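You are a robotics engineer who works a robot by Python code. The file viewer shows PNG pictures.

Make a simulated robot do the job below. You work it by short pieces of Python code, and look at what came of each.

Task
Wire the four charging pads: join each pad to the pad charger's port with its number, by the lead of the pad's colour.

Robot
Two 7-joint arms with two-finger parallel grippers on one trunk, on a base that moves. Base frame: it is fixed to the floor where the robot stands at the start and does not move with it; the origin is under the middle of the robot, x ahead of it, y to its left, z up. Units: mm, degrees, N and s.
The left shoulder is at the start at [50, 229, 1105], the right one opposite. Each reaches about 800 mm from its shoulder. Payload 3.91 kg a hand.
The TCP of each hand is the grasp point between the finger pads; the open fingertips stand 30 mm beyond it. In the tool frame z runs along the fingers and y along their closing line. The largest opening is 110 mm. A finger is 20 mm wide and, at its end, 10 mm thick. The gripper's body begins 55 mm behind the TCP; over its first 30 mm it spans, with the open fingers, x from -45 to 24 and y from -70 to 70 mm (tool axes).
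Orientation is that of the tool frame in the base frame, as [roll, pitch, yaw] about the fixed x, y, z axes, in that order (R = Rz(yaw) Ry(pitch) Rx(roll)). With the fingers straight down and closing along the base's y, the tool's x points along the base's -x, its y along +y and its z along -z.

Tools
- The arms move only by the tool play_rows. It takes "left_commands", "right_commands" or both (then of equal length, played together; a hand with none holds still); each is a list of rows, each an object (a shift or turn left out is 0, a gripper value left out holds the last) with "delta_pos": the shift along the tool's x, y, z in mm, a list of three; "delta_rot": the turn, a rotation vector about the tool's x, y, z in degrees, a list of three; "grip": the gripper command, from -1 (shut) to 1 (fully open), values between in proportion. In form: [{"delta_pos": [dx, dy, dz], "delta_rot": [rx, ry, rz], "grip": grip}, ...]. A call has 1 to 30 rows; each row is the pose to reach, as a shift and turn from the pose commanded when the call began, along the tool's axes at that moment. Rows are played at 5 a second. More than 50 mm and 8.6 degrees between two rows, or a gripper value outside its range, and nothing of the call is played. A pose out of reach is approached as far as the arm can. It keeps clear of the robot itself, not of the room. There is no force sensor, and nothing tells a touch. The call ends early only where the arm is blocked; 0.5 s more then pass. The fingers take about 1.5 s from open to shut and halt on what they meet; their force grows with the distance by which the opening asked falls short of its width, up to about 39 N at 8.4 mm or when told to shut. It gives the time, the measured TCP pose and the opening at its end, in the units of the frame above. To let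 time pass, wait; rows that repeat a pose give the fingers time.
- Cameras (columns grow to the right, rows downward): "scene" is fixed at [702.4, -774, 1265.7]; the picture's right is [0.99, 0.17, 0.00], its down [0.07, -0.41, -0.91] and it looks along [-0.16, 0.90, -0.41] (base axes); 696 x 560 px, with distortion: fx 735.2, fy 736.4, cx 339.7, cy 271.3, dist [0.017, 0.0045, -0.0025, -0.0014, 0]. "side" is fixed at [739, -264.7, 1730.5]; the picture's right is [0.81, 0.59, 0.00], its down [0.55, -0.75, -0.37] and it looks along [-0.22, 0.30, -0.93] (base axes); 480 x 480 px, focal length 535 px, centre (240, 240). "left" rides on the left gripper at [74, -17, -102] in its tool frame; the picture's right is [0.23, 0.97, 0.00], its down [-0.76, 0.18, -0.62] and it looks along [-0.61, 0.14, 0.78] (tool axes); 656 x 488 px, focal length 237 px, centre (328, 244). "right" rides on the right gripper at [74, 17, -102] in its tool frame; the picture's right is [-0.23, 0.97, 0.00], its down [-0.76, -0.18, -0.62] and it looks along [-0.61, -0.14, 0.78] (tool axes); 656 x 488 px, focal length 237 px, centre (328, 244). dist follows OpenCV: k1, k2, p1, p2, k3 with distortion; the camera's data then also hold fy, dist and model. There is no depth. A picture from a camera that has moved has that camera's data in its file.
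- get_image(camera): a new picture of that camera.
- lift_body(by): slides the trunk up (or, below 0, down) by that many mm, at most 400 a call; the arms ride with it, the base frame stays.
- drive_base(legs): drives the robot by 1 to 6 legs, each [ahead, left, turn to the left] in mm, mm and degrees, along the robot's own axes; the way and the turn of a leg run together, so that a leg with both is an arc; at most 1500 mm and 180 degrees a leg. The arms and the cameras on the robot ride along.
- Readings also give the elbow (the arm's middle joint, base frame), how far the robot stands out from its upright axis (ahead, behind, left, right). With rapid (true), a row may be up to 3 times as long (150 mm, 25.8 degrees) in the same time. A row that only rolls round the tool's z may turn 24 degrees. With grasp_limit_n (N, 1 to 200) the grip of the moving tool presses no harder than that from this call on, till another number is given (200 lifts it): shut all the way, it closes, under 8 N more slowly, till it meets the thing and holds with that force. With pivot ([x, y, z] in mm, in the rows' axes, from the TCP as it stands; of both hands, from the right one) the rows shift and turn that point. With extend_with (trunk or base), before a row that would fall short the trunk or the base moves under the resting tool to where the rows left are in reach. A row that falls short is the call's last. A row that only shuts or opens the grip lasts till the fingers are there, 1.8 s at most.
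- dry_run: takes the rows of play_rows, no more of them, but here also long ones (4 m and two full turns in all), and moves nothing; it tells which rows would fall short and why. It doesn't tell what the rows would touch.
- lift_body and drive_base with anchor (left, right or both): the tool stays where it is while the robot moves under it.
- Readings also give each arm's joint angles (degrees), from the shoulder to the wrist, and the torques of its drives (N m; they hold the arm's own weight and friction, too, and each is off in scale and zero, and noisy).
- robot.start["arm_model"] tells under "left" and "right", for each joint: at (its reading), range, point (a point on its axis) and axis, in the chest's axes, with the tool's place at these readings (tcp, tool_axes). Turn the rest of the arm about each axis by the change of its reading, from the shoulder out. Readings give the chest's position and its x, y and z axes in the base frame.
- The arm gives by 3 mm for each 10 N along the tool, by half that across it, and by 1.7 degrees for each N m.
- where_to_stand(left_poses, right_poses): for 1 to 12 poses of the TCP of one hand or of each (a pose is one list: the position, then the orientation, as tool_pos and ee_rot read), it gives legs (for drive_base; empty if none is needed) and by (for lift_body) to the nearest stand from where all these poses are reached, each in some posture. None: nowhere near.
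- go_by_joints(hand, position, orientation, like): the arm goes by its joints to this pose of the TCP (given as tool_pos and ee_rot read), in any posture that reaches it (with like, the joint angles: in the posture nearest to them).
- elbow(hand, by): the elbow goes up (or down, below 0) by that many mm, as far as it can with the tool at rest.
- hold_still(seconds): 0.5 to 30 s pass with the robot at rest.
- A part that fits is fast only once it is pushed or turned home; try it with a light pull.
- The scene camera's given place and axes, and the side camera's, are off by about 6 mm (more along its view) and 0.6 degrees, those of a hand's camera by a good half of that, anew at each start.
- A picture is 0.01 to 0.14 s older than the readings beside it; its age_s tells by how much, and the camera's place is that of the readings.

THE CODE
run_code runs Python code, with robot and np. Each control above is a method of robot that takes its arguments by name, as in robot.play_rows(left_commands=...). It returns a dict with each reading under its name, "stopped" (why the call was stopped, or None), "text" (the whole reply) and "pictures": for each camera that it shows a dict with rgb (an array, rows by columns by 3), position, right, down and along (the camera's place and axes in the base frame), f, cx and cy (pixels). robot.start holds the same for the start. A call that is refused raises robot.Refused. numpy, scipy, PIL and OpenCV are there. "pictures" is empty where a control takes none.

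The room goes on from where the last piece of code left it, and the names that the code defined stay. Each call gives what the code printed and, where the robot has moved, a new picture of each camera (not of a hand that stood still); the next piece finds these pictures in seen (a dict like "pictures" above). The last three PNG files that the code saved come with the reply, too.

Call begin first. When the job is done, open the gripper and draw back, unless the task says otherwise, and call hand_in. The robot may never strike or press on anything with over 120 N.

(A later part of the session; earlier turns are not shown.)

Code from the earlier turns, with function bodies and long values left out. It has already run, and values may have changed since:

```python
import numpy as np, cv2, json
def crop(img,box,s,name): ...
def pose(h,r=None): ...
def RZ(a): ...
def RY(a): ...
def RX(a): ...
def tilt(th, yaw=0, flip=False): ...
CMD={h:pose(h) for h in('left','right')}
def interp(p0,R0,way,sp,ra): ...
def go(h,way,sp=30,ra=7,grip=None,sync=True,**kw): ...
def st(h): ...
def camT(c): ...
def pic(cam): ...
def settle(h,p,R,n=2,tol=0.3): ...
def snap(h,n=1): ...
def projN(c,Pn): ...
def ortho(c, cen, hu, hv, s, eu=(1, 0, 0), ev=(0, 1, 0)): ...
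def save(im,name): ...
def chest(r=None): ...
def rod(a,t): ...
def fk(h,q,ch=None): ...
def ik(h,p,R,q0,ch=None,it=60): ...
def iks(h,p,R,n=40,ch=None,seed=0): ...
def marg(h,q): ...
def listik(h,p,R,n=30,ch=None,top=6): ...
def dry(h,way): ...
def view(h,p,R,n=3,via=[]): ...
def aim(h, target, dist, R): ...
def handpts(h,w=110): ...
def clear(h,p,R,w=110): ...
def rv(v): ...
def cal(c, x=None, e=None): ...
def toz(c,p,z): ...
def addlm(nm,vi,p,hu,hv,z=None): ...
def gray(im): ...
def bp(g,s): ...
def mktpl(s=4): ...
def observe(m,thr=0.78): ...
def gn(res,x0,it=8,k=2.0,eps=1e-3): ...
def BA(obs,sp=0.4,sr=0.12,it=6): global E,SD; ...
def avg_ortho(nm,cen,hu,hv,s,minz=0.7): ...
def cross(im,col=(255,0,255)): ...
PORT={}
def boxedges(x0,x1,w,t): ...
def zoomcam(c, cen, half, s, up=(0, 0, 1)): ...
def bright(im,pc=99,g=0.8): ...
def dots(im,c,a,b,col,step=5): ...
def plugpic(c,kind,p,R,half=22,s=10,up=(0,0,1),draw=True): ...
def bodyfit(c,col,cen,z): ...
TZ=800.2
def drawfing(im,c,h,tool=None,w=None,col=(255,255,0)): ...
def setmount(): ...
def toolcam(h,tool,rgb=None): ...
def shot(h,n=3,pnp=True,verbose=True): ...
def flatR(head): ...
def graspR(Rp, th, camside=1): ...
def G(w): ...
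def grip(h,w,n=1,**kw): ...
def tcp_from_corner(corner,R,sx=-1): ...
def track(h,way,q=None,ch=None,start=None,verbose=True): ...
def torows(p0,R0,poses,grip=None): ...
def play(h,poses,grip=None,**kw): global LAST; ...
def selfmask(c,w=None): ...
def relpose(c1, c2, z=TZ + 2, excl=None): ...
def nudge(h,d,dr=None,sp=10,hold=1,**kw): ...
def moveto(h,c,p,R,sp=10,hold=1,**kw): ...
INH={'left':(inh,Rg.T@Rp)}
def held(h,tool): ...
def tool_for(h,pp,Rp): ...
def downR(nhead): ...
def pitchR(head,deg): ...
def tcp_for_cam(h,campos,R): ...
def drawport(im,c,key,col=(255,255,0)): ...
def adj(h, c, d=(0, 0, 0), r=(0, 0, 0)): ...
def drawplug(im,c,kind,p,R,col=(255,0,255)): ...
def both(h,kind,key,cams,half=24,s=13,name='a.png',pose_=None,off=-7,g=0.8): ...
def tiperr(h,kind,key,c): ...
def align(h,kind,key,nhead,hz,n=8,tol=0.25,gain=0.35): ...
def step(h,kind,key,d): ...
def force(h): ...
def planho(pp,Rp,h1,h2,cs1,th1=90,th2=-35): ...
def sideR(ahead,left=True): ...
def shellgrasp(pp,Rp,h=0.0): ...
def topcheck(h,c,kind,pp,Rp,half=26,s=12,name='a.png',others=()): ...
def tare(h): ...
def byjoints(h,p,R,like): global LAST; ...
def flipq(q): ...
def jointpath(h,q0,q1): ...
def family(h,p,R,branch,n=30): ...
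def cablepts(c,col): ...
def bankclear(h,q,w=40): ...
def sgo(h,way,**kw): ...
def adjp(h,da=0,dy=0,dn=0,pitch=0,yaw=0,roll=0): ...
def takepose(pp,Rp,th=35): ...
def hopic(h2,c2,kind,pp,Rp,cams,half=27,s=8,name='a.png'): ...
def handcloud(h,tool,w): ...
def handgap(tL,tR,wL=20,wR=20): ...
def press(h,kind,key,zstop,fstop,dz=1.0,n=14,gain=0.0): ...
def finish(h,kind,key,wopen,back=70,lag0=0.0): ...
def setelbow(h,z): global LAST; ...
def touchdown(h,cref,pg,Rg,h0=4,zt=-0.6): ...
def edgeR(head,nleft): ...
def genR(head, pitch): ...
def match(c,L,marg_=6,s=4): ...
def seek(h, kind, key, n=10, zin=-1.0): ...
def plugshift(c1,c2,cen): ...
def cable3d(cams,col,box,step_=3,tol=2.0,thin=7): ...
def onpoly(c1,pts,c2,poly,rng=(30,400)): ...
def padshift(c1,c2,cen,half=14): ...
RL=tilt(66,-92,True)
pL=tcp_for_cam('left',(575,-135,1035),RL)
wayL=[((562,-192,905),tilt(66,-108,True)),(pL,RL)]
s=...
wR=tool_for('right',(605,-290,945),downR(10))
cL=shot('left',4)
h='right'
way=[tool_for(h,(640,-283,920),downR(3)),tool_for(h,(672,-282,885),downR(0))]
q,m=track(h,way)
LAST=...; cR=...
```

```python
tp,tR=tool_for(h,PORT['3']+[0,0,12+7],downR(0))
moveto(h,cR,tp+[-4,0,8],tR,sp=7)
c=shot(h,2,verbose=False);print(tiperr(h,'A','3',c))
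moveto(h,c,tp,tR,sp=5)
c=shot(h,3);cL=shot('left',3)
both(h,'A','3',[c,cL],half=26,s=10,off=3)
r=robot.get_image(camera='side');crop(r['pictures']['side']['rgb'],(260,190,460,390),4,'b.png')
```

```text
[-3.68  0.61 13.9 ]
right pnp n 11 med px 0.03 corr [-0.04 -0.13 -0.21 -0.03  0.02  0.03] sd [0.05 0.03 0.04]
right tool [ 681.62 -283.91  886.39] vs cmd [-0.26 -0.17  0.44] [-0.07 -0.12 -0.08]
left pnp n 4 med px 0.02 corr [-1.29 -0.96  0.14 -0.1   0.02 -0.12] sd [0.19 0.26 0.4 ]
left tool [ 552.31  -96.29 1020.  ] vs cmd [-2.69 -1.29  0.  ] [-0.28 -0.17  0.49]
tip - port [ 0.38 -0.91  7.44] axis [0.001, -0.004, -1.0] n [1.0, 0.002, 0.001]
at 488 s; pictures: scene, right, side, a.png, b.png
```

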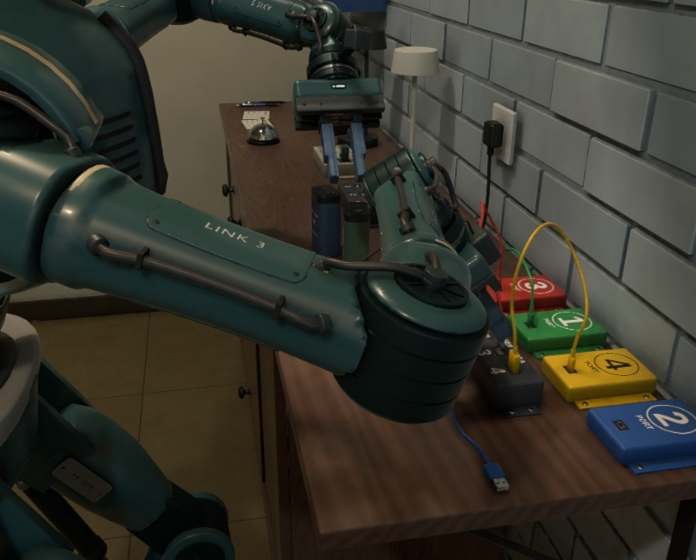

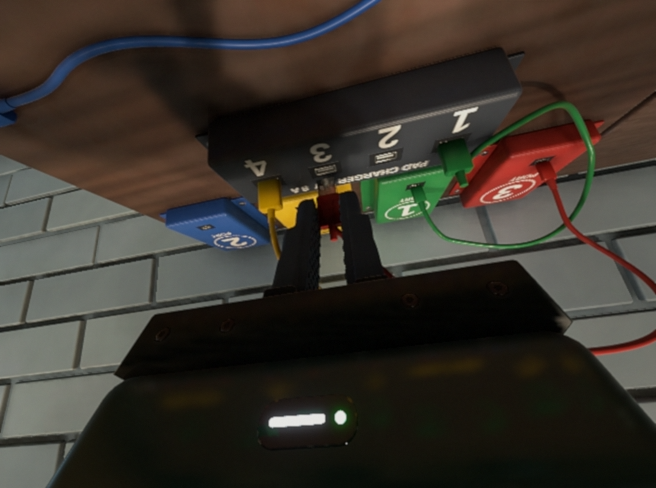

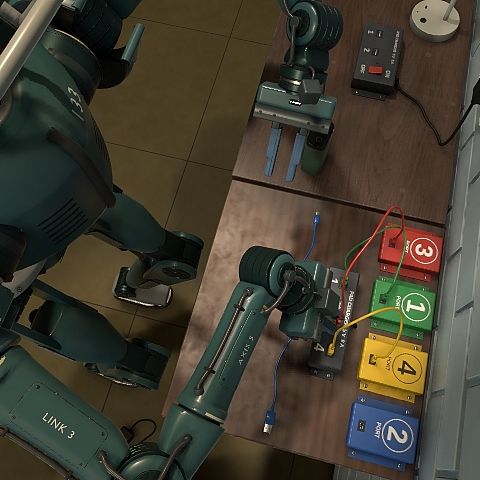

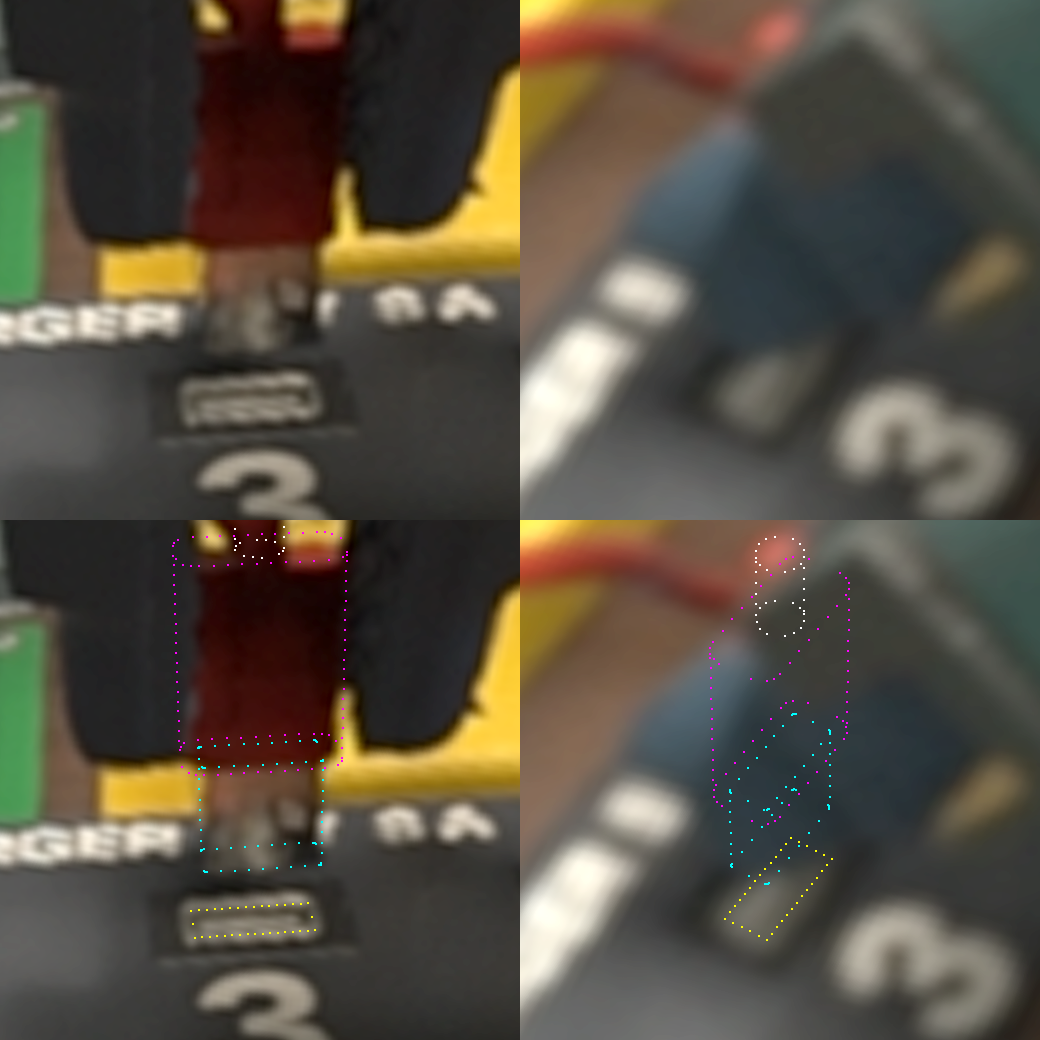

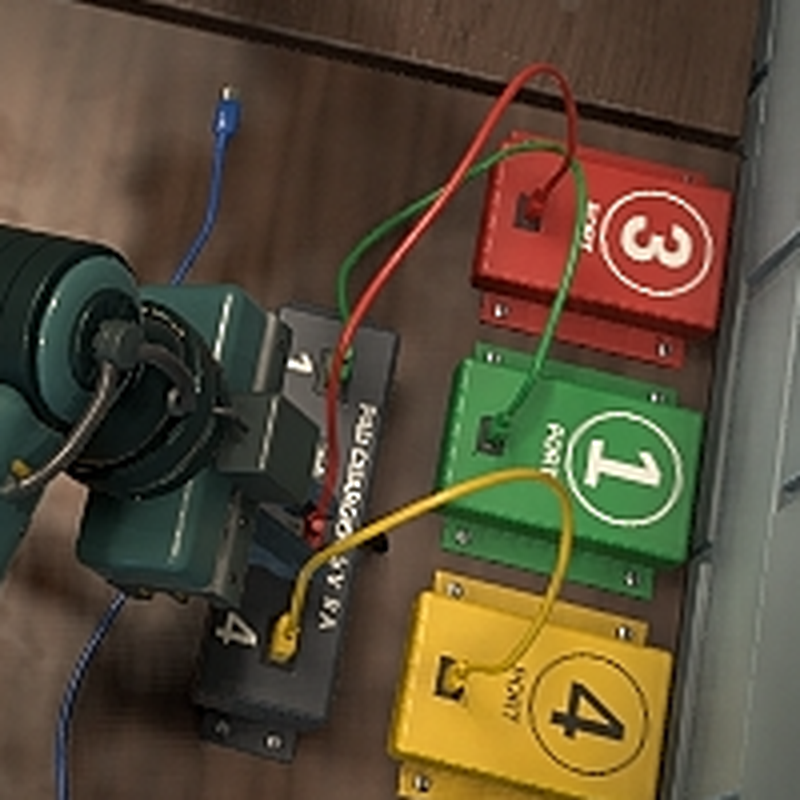

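```python
nudge(h,[-0.2,0.5,-5.2],sp=4)
c=align(h,'A','3',0,1.4)
lag0=(c['tool'][0]-CMD[h][0])[2];print('lag0',lag0)
tare(h)
c,e=press(h,'A','3',-3,6,1.0,9)
both(h,'A','3',[c],half=24,s=10,off=3)
```

```text
tip-port [ 0.46 -0.8   2.86] ang [ 0.2   0.07 -0.15] nlm 11 cmd [ 0.39 -0.1   0.38]
tip-port [ 0.46 -0.82  3.01] ang [ 0.21  0.07 -0.17] nlm 11 cmd [ 0.23  0.18 -0.18]
tip-port [-0.57 -0.67  1.91] ang [ 0.21  0.05 -0.15] nlm 11 cmd [ 0.07  0.46 -0.88]
tip-port [-0.35  0.28  1.92] ang [ 0.21  0.06 -0.15] nlm 10 cmd [ 0.27  0.7  -1.06]
tip-port [-0.36  0.31  1.92] ang [ 0.21  0.06 -0.15] nlm 10 cmd [ 0.39  0.6  -1.24]
tip-port [-0.35  0.28  1.91] ang [ 0.21  0.06 -0.15] nlm 10 cmd [ 0.52  0.49 -1.43]
tip-port [-0.36  0.3   1.93] ang [ 0.21  0.06 -0.15] nlm 10 cmd [ 0.65  0.4  -1.61]
tip-port [0.62 0.07 0.78] ang [ 0.21  0.06 -0.16] nlm 10 cmd [ 0.77  0.29 -1.79]
tip-port [-0.36  0.27  0.93] ang [ 0.2   0.07 -0.15] nlm 10 cmd [ 0.56  0.27 -1.57]
lag0 1.084268178493744
cmd [-0. -0. -1.] tip-port [-0.33  0.24 -0.11] lag [-0.95  0.1   1.03] nlm 10 w 14.5 F [ 0.1 -0.  -0. ]
cmd [ 0. -0. -1.] tip-port [-0.34  0.27 -0.16] lag [-1.03  0.13  1.96] nlm 10 w 14.5 F [-1.2 -0.7  2.2]
cmd [ 0. -0. -1.] tip-port [-0.41  0.37 -0.3 ] lag [-1.21  0.22  2.78] nlm 10 w 14.5 F [ 0.6 -0.   3.7]
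cmd [ 0. -0. -1.] tip-port [-0.41  0.45 -0.35] lag [-1.29  0.29  3.7 ] nlm 10 w 14.5 F [-0.5 -0.4  5.8]
cmd [ 0. -0. -1.] tip-port [-0.35  0.63 -0.4 ] lag [-1.32  0.46  4.61] nlm 10 w 14.5 F [-0.7 -0.6  7.5]
tip - port [-0.35  0.63 -0.4 ] axis [0.009, -0.003, -1.0] n [1.0, 0.002, 0.009]
at 505 s; pictures: scene, right, side, a.png
```

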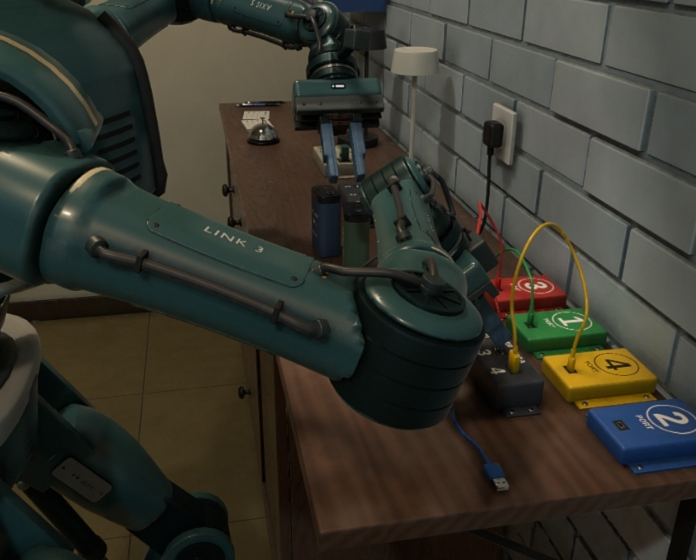

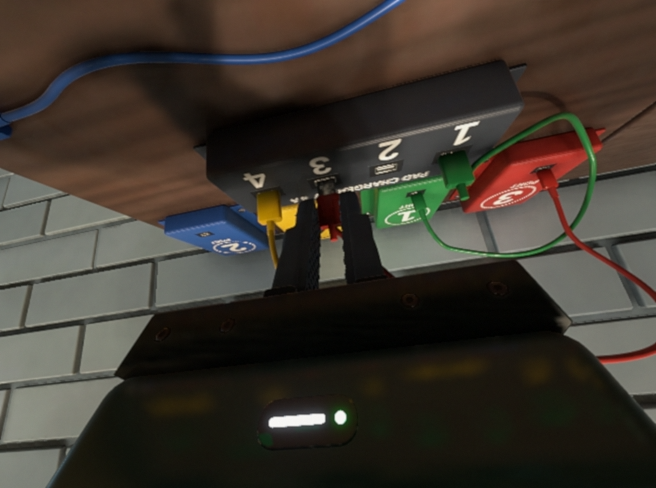

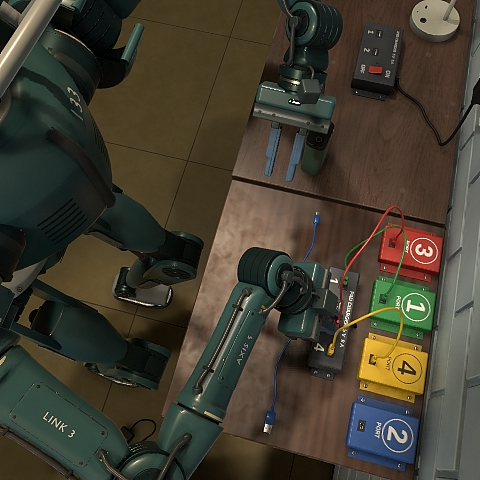

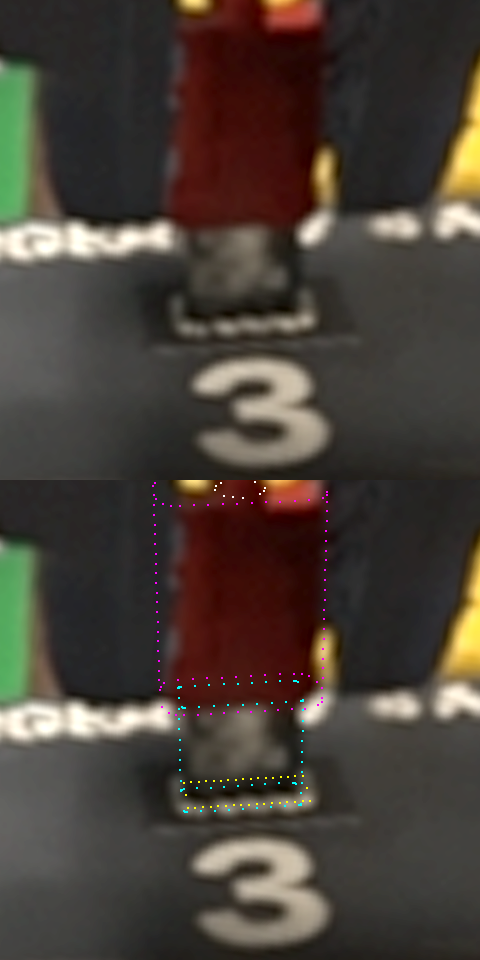

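```python
c,e=step(h,'A','3',[0.3,-0.3,2.2])
c,e=seek(h,'A','3',10,-1.2)
both(h,'A','3',[c],half=24,s=10,off=3)
```

```text
cmd [ 0.3 -0.3  2.2] tip-port [-0.3   0.67 -0.3 ] lag [-1.43  0.81  2.57] nlm 10 w 14.5 F [ 0.5 -0.2  4.2]
cmd [ 0.15 -0.3   0.8 ] tip-port [-0.25  0.33 -0.23] lag [-1.36  0.68  1.9 ] nlm 10 w 14.5 F [-0.6  1.   2.6]
cmd [ 0.   -0.15 -0.7 ] tip-port [ 0.49  0.24 -2.01] lag [-0.56  0.78  0.84] nlm 9 w 14.5 F [1.2 1.3 0.7]
tip - port [ 0.49  0.24 -2.01] axis [0.001, -0.003, -1.0] n [1.0, 0.004, 0.001]
at 511 s; pictures: scene, side, a.png
```

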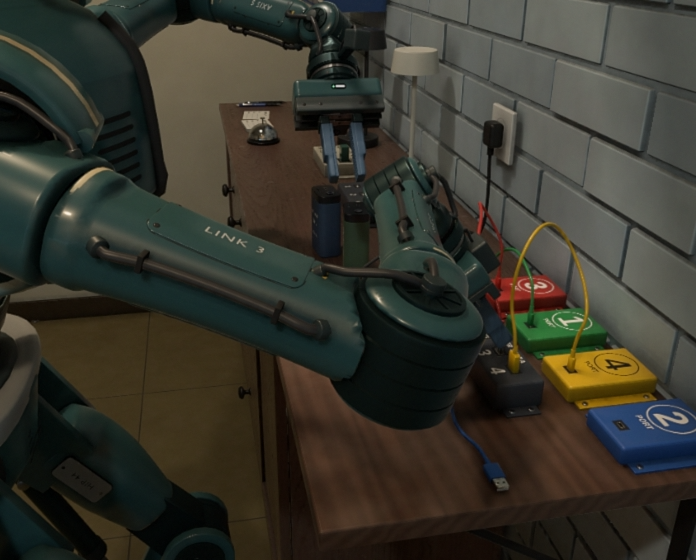

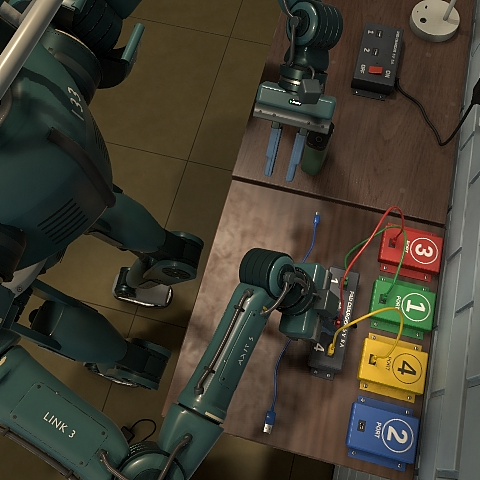

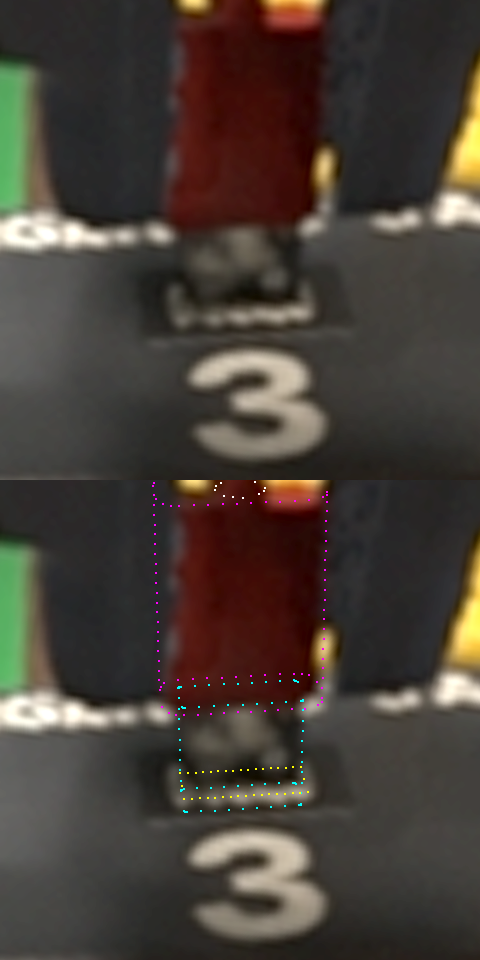

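```python
c,e=press(h,'A','3',-12.8,19,1.6,16)
both(h,'A','3',[c],half=24,s=10,off=3)
```

```text
cmd [-0.  -0.  -1.6] tip-port [ 0.52  0.23 -2.69] lag [-0.64  0.81  1.72] nlm 9 w 14.5 F [-0.5  0.6  2.3]
cmd [-0.  -0.  -1.6] tip-port [ 0.5   0.25 -3.11] lag [-0.72  0.85  2.87] nlm 9 w 14.5 F [-1.3  0.   3.7]
cmd [-0.  -0.  -1.6] tip-port [ 0.49  0.24 -3.9 ] lag [-0.79  0.84  3.66] nlm 9 w 14.5 F [-1.8 -0.4  5.3]
cmd [-0.  -0.  -1.6] tip-port [ 0.56  0.26 -5.46] lag [-0.72  0.86  3.71] nlm 9 w 14.5 F [-0.8  0.1  4. ]
cmd [-0.  -0.  -1.6] tip-port [ 0.57  0.26 -6.07] lag [-0.78  0.86  4.67] nlm 9 w 14.5 F [-1.7 -0.1  6.2]
cmd [-0.  -0.  -1.6] tip-port [ 0.54  0.24 -6.52] lag [-0.96  0.7   5.76] nlm 9 w 14.5 F [-1.4  0.8  7.9]
cmd [-0.  -0.  -1.6] tip-port [ 0.57  0.22 -6.91] lag [-0.97  0.65  6.94] nlm 9 w 14.5 F [-0.4  1.3  8.4]
cmd [-0.  -0.  -1.6] tip-port [ 0.56  0.24 -7.4 ] lag [-1.05  0.67  8.03] nlm 9 w 14.5 F [-1.4  0.7 10.7]
cmd [-0.  -0.  -1.6] tip-port [ 0.64  0.24 -8.17] lag [-1.09  0.68  8.81] nlm 9 w 14.5 F [-1.7  0.3 13.1]
cmd [-0.  -0.  -1.6] tip-port [  0.66   0.25 -11.16] lag [-0.94  0.65  7.48] nlm 9 w 14.5 F [-2.   0.2 10.8]
cmd [-0.  -0.  -1.6] tip-port [  0.64   0.23 -12.07] lag [-0.99  0.66  8.15] nlm 9 w 14.5 F [-1.3  0.3 10.8]
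cmd [-0.  -0.  -1.6] tip-port [  0.67   0.24 -12.1 ] lag [-1.02  0.68  9.7 ] nlm 9 w 14.5 F [-1.9  0.1 12.4]
cmd [-0.  -0.  -1.6] tip-port [  0.72   0.23 -12.19] lag [-1.23  0.68 11.1 ] nlm 9 w 14.5 F [-0.5 -0.2 15.2]
cmd [-0.  -0.  -1.6] tip-port [  0.76   0.25 -12.26] lag [-1.28  0.7  12.6 ] nlm 7 w 14.5 F [-2.2 -0.8 18.4]
cmd [-0.  -0.  -1.6] tip-port [  0.7    0.24 -12.24] lag [-1.38  0.7  14.2 ] nlm 8 w 14.5 F [-3.  -1.4 20.6]
tip - port [  0.7    0.24 -12.24] axis [0.024, -0.0, -1.0] n [1.0, 0.002, 0.024]
at 530 s; pictures: scene, right, side, a.png
```

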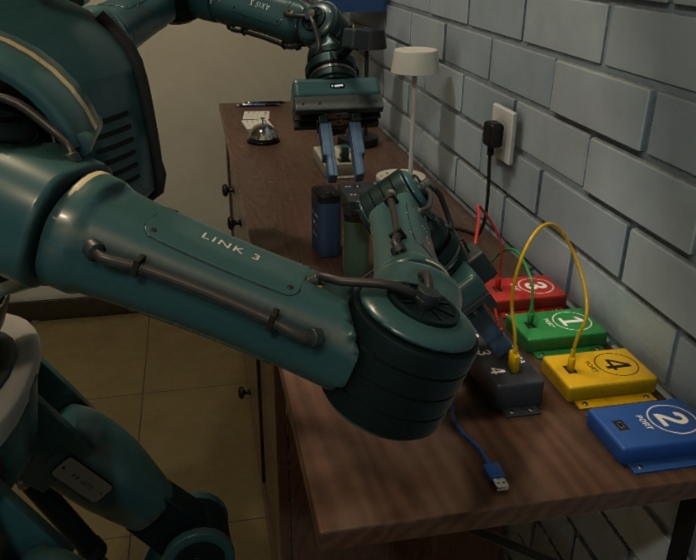

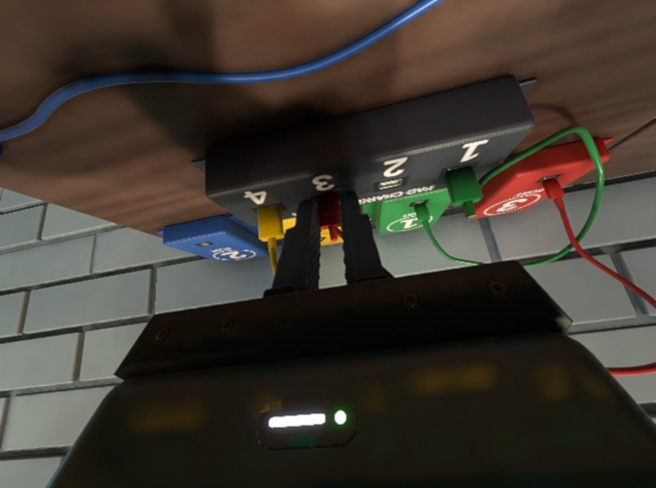

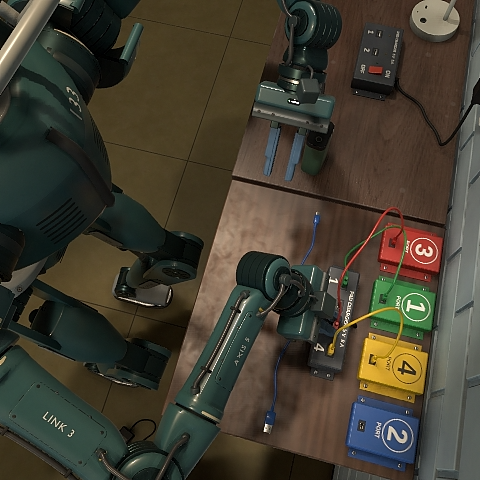

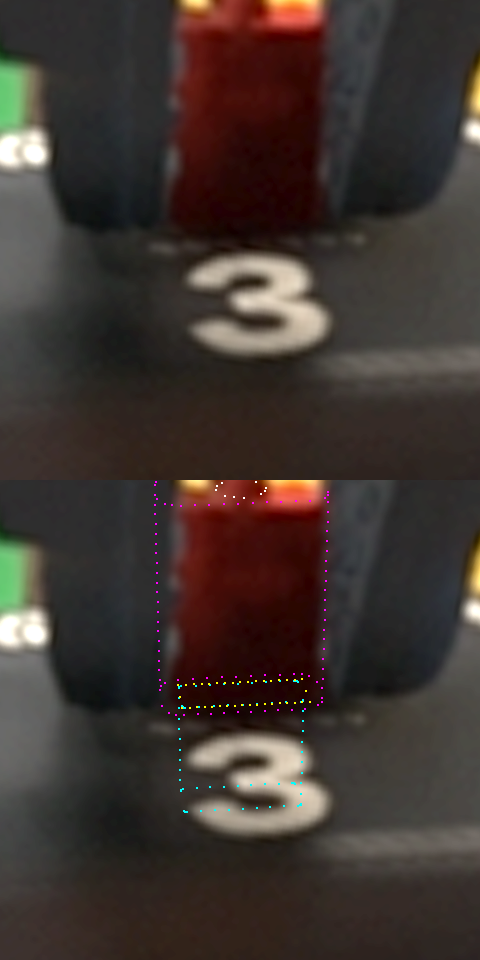

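```python
finish(h,'A','3',24,80,lag0)
LAST=robot.hold_still(seconds=1)
c=shot(h,3)
z=zoomcam(c,PORT['2']+[0,-20,15],80,5);save(bright(z['rgb'],99.5),'a.png')
r=robot.get_image(camera='side');crop(r['pictures']['side']['rgb'],(260,190,460,390),4,'b.png')
```

```text
cmd [0.   0.   7.86] tip-port [  0.66   0.23 -12.26] lag [-0.81  0.7   6.56] nlm 9 w 14.5 F [1.1 1.2 6.6]
cmd [0.   0.   5.24] tip-port [  0.6    0.22 -12.23] lag [-0.35  0.64  1.55] nlm 9 w 14.5 F [ 0.2  2.9 -1.8]
cmd [0.  0.  2.2] tip-port [  0.57   0.22 -12.21] lag [-0.13  0.75 -0.53] nlm 9 w 14.4 F [-1.4  1.9 -4.6]
moved under pull 0.019202786147388906
right pnp n 10 med px 0.04 corr [-0.34 -0.61 -0.02 -0.02  0.    0.08] sd [0.09 0.07 0.09]
right tool [ 635.93 -283.97  933.7 ] vs cmd [-0.33 -0.17  2.87] [ 0.09 -0.06  0.01]
at 542 s; pictures: scene, right, side, a.png, b.png
```

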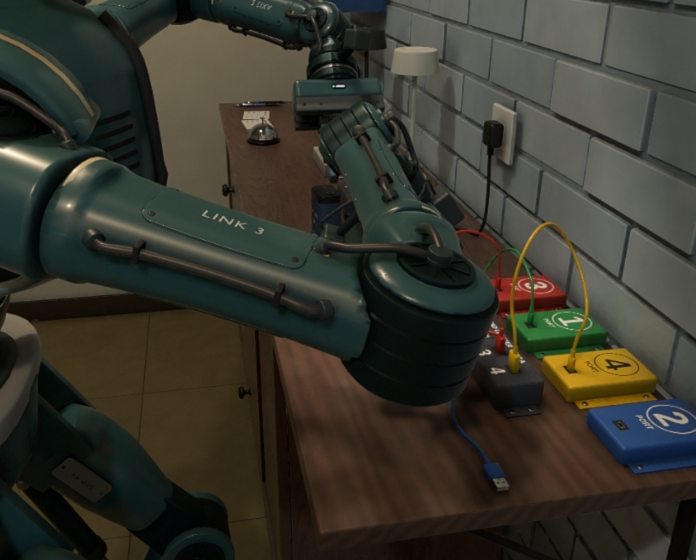

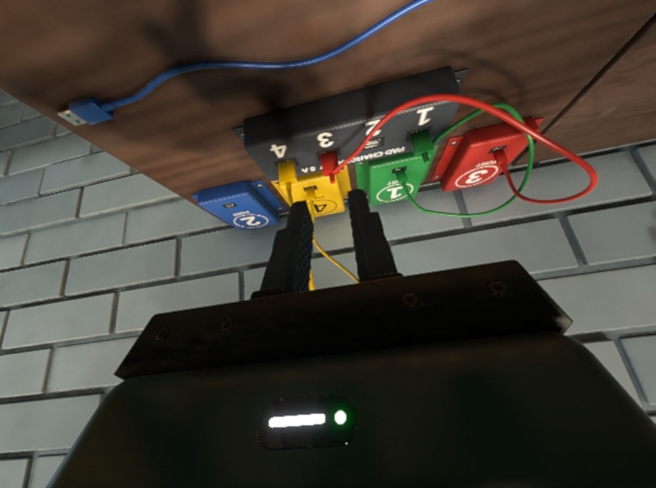

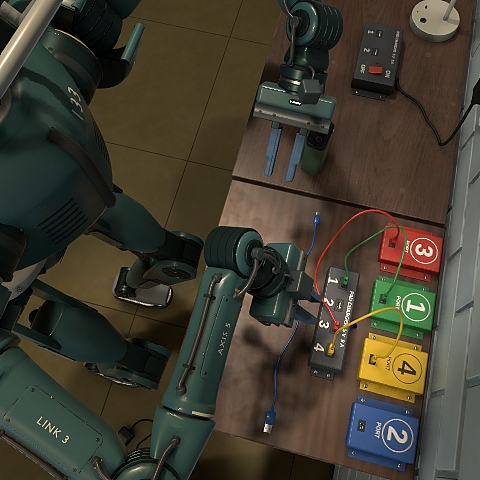

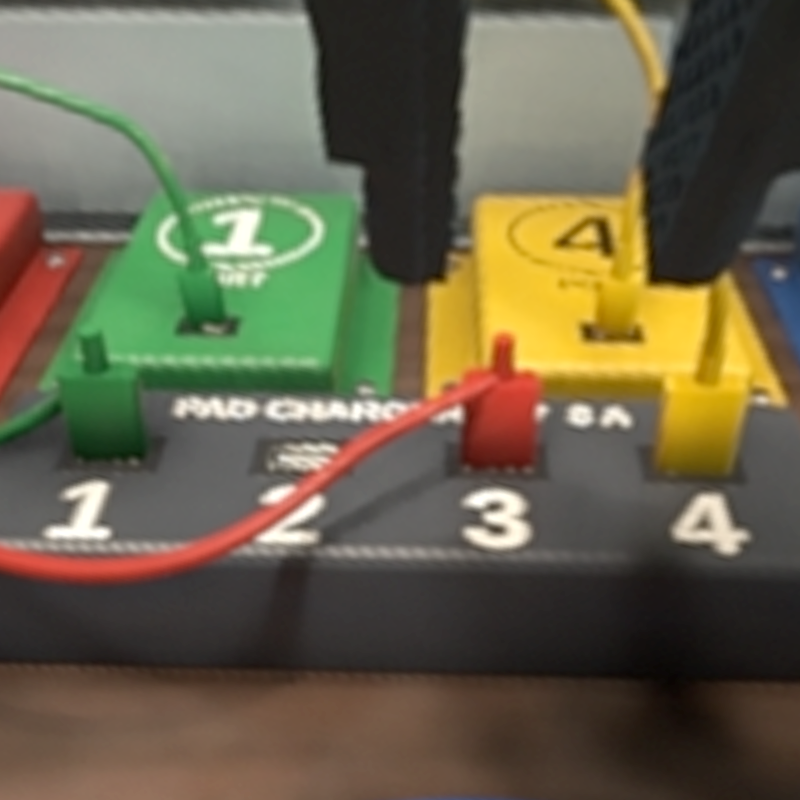

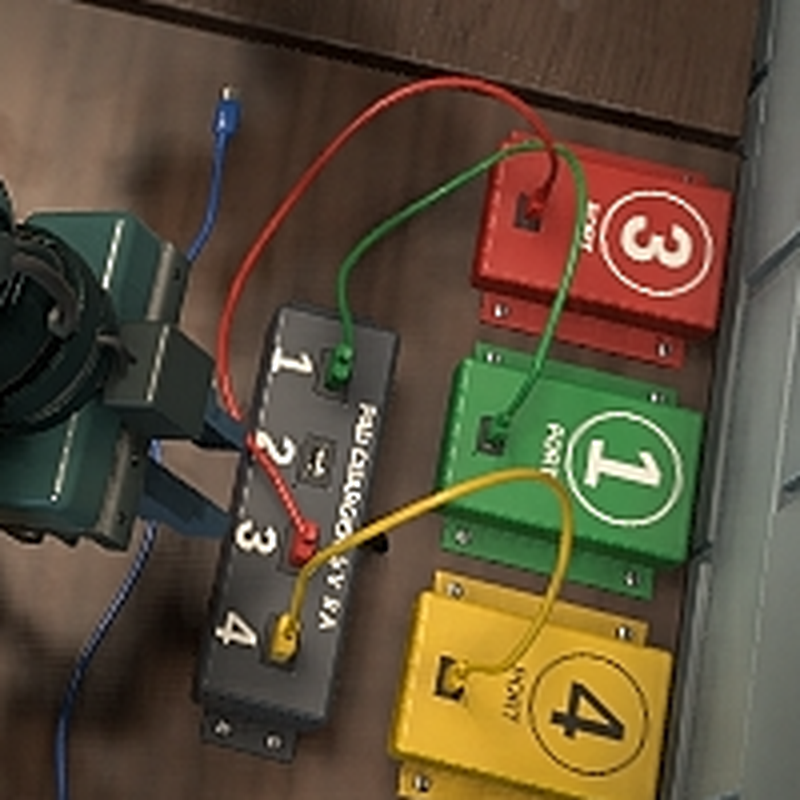

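```python
am=robot.start['arm_model']
print([j['range'] for j in am['right']['joints']] if isinstance(am['right'],dict) and 'joints' in am['right'] else am['right'])
pp=np.array([627.5,-460,TZ+3.75]);Rp=flatR(-90)
ps,Rs=shellgrasp(pp,Rp)
def fam(h,p,R):
    for b in(1,-1):
        print(' branch',b)
        for q in family(h,p,R,b): print('   ',q.round(0),round(marg(h,q)),fk(h,q)[2][3].round(0))
print('shell');fam('right',ps,Rs)
INHs=(np.array([11.3,0.2,26.25]),Rs.T@Rp)
def tf(inh,pp,Rp):
    R=Rp@inh[1].T;return np.array(pp,float)-R@inh[0],R
HOb=np.array([595,-410,872.]);RHb=pitchR(-78,68)
print('HO right');fam('right',*tf(INHs,HOb,RHb))
print('HO left');fam('left',*takepose(HOb,RHb))
tp,tR=takepose(HOb,RHb);inh=(tR.T@(HOb-tp),tR.T@RHb)
print('ins left');fam('left',*tf(inh,PORT['2']+[0,0,6],downR(0)))
```

```text
{'at': [87.22, 52.1, -59.22, 121.04, -75.85, 115.16, -108.35], 'range': [[-66.0, 170.0], [-23.0, 147.0], [-147.0, 147.0], [2.0, 144.0], [-164.0, 164.0], [-115.0, 115.0], [-172.0, 172.0]], 'point': [[50.0, -164.6, 0.0], [50.0, -229.0, 0.0], [107.1, -302.4, -2.8], [254.3, -463.0, 0.3], [299.4, -388.6, 45.6], [357.5, -213.4, 132.3], [357.5, -213.4, 77.3]], 'axis': [[0.0, -1.0, 0.0], [-0.0485, 0.0, -0.9988], [0.6136, -0.789, -0.0298], [-0.3616, -0.3144, 0.8777], [0.285, 0.8591, 0.4251], [-0.9492, 0.3147, 0.0002], [-0.0002, 0.0, -1.0]], 'slides': [False, False, False, False, False, False, False], 'tcp': [357.5, -213.4, -57.7], 'tool_axes': [[-1.0, 0.0, 0.0002], [0.0, 1.0, 0.0], [-0.0002, 0.0, -1.0]]}
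shell
 branch 1
    [  36.   33.  -33.  101. -132.  112.  -54.] 3 [ 390. -626.  921.]
    [  42.   39.  -43.  101. -124.  106.  -49.] 9 [ 397. -652.  950.]
    [  47.   43.  -51.  101. -119.  101.  -46.] 14 [ 403. -665.  972.]
    [  59.   48.  -68.  101. -110.   92.  -42.] 23 [ 414. -683. 1018.]
    [  74.   50.  -88.  101. -102.   82.  -39.] 33 [ 427. -690. 1067.]
    [  92.   48. -112.  101.  -93.   70.  -37.] 35 [ 442. -683. 1126.]
    [ 100.   45. -123.  101.  -88.   63.  -37.] 24 [ 450. -674. 1154.]
 branch -1
    [  36.   33.  -33.  101.   48. -112.  126.] 3 [ 390. -626.  921.]
    [  42.   39.  -43.  101.   56. -106.  131.] 9 [ 397. -652.  950.]
    [  47.   43.  -51.  101.   61. -101.  134.] 14 [ 403. -665.  972.]
    [ 59.  48. -68. 101.  70. -92. 138.] 23 [ 414. -683. 1018.]
    [ 74.  50. -88. 101.  78. -82. 141.] 31 [ 427. -690. 1067.]
    [  92.   48. -112.  101.   87.  -70.  143.] 29 [ 442. -683. 1126.]
    [ 100.   45. -123.  101.   92.  -63.  143.] 24 [ 450. -674. 1154.]
HO right
 branch 1
    [ 23.  33. -11.  85. -75. 100. -80.] 15 [ 342. -631.  893.]
    [ 28.  43. -27.  85. -63.  89. -84.] 26 [ 344. -672.  929.]
    [ 35.  50. -41.  85. -53.  82. -89.] 33 [ 350. -697.  964.]
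    [  62.   59.  -83.   85.  -31.   70. -103.] 45 [ 377. -721. 1043.]
    [  74.   58. -101.   85.  -21.   67. -109.] 46 [ 390. -721. 1073.]
    [  86.   56. -119.   85.  -10.   65. -117.] 28 [ 406. -714. 1103.]
 branch -1
    [  23.   33.  -11.   85.  105. -100.  100.] 15 [ 342. -631.  893.]
    [ 28.  43. -27.  85. 117. -89.  96.] 26 [ 344. -672.  929.]
    [ 35.  50. -41.  85. 127. -82.  91.] 33 [ 350. -697.  964.]
    [ 62.  59. -83.  85. 149. -70.  77.] 15 [ 377. -721. 1043.]
    [  74.   58. -101.   85.  159.  -67.   71.] 5 [ 390. -721. 1073.]
HO left
 branch 1
    [  19.  -13.  -30.  102. -144.   80.  143.] 10 [337. -88. 848.]
    [  35.    6.  -50.  102. -130.   62.  163.] 9 [412.   7. 878.]
    [  75.   18.  -96.  102. -121.   27. -162.] 10 [ 515.   68. 1045.]
    [  87.   16. -109.  102. -129.   17. -144.] 28 [ 528.   55. 1101.]
    [  95.   12. -119.  102. -151.   11. -114.] 13 [ 532.   37. 1142.]
 branch -1
    [ 19. -13. -30. 102.  36. -80. -37.] 10 [337. -88. 848.]
    [ 35.   6. -50. 102.  50. -62. -17.] 29 [412.   7. 878.]
    [ 43.  12. -60. 102.  54. -54. -10.] 35 [442.  36. 908.]
    [ 53.  16. -72. 102.  58. -45.  -1.] 39 [473.  58. 950.]
    [ 63.  18. -83. 102.  59. -36.   6.] 41 [495.  67. 992.]
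    [ 68.  18. -89. 102.  59. -32.  11.] 41 [ 505.   69. 1015.]
    [ 75.  18. -96. 102.  59. -27.  18.] 41 [ 515.   68. 1045.]
    [  87.   16. -109.  102.   51.  -17.   36.] 38 [ 528.   55. 1101.]
    [  95.   12. -119.  102.   29.  -11.   66.] 28 [ 532.   37. 1142.]
    [ 102.    7. -128.  102.  -17.  -10.  120.] 19 [ 530.   12. 1181.]
ins left
 branch 1
    [  52.   10.  -64.   98. -161.   96. -115.] 3 [472.  27. 941.]
    [  77.   15.  -93.   98. -138.   83.  -92.] 26 [ 522.   52. 1058.]
 branch -1
    [ 26. -14. -32.  98. -17. -97.  29.] 9 [370. -94. 865.]
    [ 44.   6. -55.  98.  11. -99.  56.] 16 [450.   5. 912.]
    [ 50.   9. -61.  98.  17. -97.  63.] 18 [467.  21. 933.]
    [ 77.  15. -93.  98.  42. -83.  88.] 32 [ 522.   52. 1058.]
at 542 s; pictures: none, as the robot has not moved
```

```python
h='right'
p0,R0=pose(h)
way=[(p0+R0@[0,0,-30],R0),((595,-370,950),tilt(20,-15)),((610,-455,910),tilt(0,-65)),(ps+[0,0,45],Rs),(ps+[0,0,22],Rs)]
q,m=track(h,way)
if m>3:
    sgo(h,way,sp=20,grip=G(24));st(h)
    c=shot(h,3);cref=c
    topcheck(h,c,'A',pp,Rp,half=35,s=9)
```

```text
[  76.   25.  -79.  120.   46. -100.   85.] e 0.0 elbow [ 502. -580. 1059.]
   [  73.   37.  -70.  122.   62. -106.   91.] e 0.0 elbow [ 470. -638. 1054.]
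   [  63.   47.  -60.  108.   75. -104.  119.] e 0.0 elbow [ 424. -681. 1031.]
   [  58.   47.  -60.  103.   71. -101.  138.] e 0.0 elbow [ 417. -680. 1017.]
   [ 56.  46. -61. 102.  69. -98. 138.] e 0.0 elbow [ 413. -679. 1009.]
  worst (8.454117969583478, array([  70.,   39.,  -67.,  119.,   65., -107.,  100.]))
right p [ 627.02 -472.29  851.2 ] err [-0.48 -0.99 -1.  ] rot err [-0.1 -0.5 -0.3] w 24.2 q [64.1, 49.2, -71.6, 103.0, 73.1, -91.9, 140.5] elb [ 418.01 -691.44 1038.  ]
right tool [ 625.72 -472.68  851.91] vs cmd [-1.78 -1.38 -0.29] [-0.09 -0.4  -0.22]
at 547 s; pictures: scene, right, side, a.png
```

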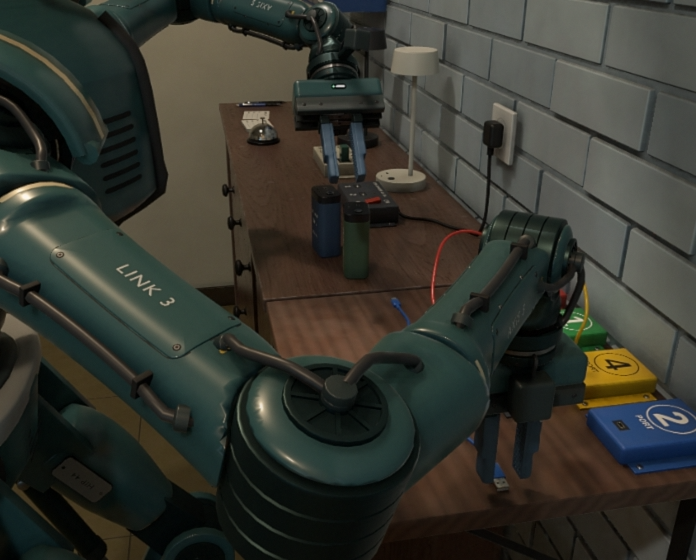

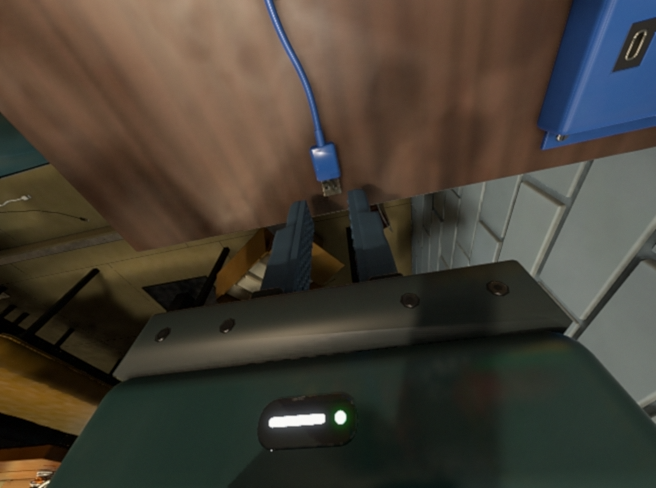

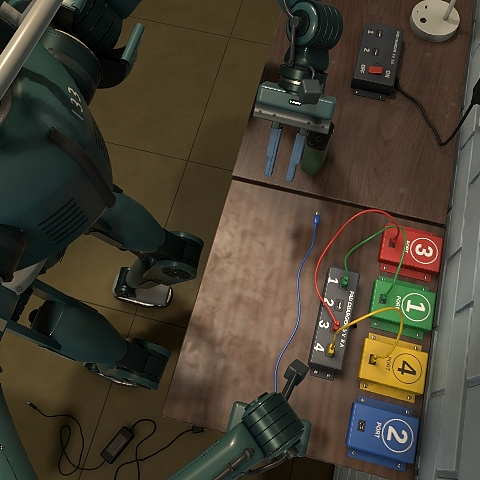

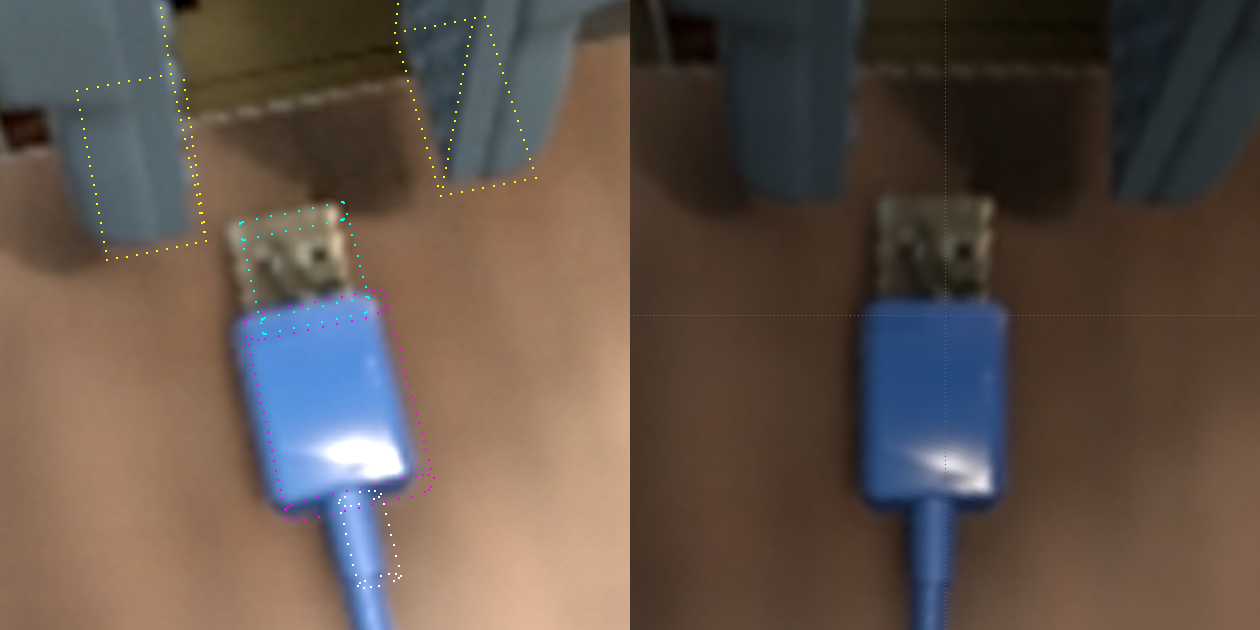

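```python
pp=pp+Rp@[0.0,1.1,0];Rp=flatR(-90.4)
ps,Rs=shellgrasp(pp,Rp);ps=ps+Rp@[0.3,0,0]
moveto(h,c,ps+[0,0,10],Rs,sp=6)
c=relpose(cref,shot(h,2,verbose=False));print(c['tool'][0]-ps,c['n'])
nudge(h,np.r_[-0.5*(c['tool'][0]-ps)[:2],-6],sp=4)
c=touchdown(h,cref,ps,Rs,None,-0.6)
topcheck(h,c,'A',pp,Rp,half=35,s=9)
```

```text
[0.94 1.21 8.76] 14
rel [0.2  0.31 3.91] z 3.48 F [-0. -0. -0.] 14 0
rel [0.21 0.5  4.28] z 3.58 F [ 0.3  0.3 -0.2] 14 0
rel [-0.92  0.73  3.26] z 2.49 F [ 0.3  0.3 -0.5] 14 0
rel [-0.91  0.59  2.43] z 1.54 F [-0.1  0.1  0.4] 14 0
rel [-0.82  0.76  1.34] z 0.46 F [-0.1  0.1  0.4] 14 0
rel [0.6  0.25 3.26] z 2.10 F [ 0.2  0.4 -0.9] 14 0
rel [0.46 0.37 3.32] z 1.89 F [-0.4  0.   1.9] 14 0
rel [ 0.61 -0.13  1.49] z 0.04 F [-0.3 -0.3  4. ] 13 0
rel [ 0.44 -0.46  0.7 ] z -0.68 F [-0.8 -0.6  6. ] 14 0
at 553 s; pictures: scene, right, side, a.png
```

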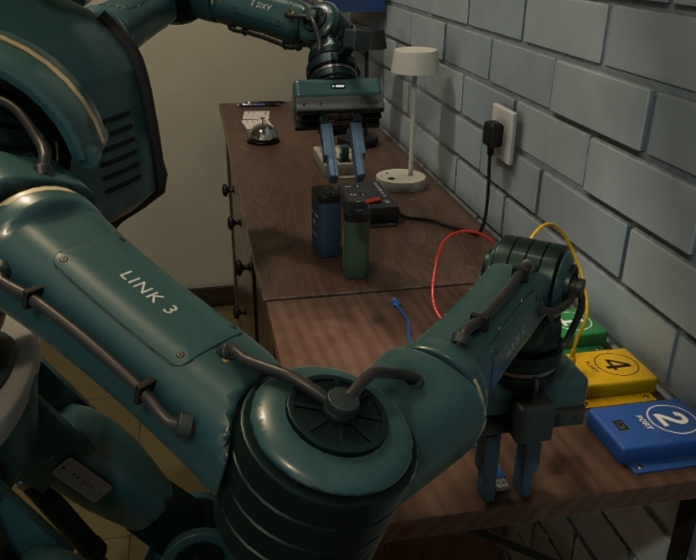

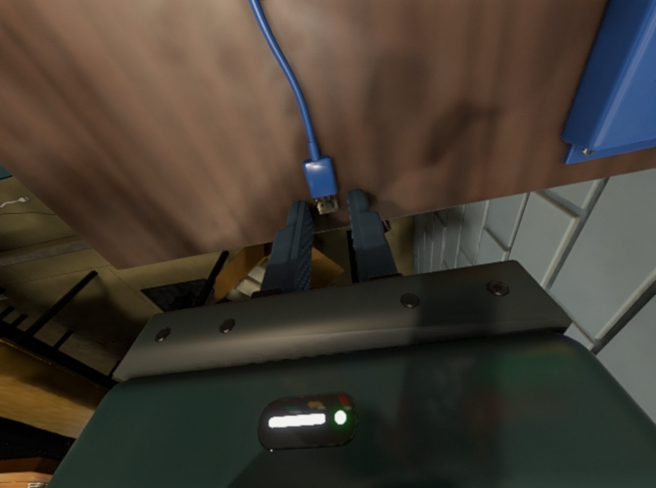

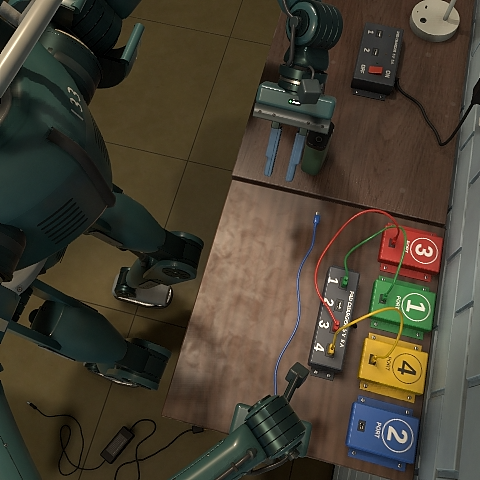

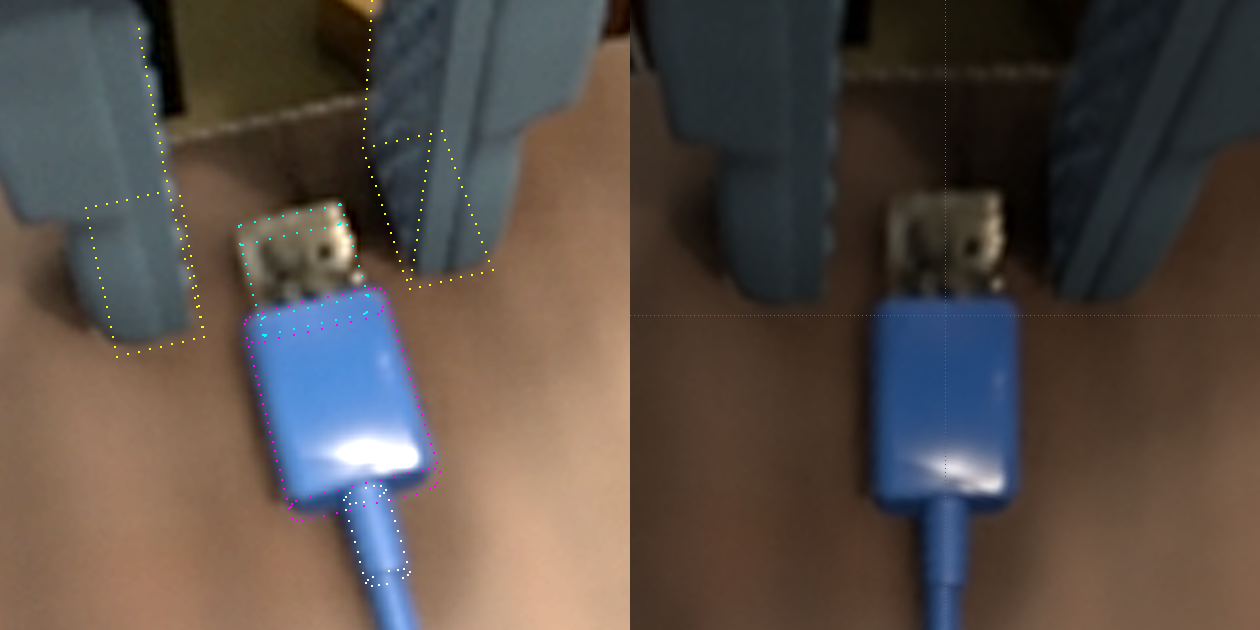

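```python
nudge(h,[0,0,2.1]);print(force(h))
grip(h,15,1);grip(h,0,2);print('w',LAST[h+'_width'])
INH[h]=(np.array([11.5,0.25,26.0]),Rs.T@Rp)
nudge(h,[0,0,25],sp=6)
c=shot(h,3)
both(h,'A',None,[c],half=30,s=9)
```

```text
[-0.46 -0.37  2.56]
w 11.1
right tool [ 628.6  -471.73  852.85] vs cmd [-1.41  0.11 -1.34] [-0.01 -0.5  -0.13]
at 556 s; pictures: scene, right, side, a.png
```

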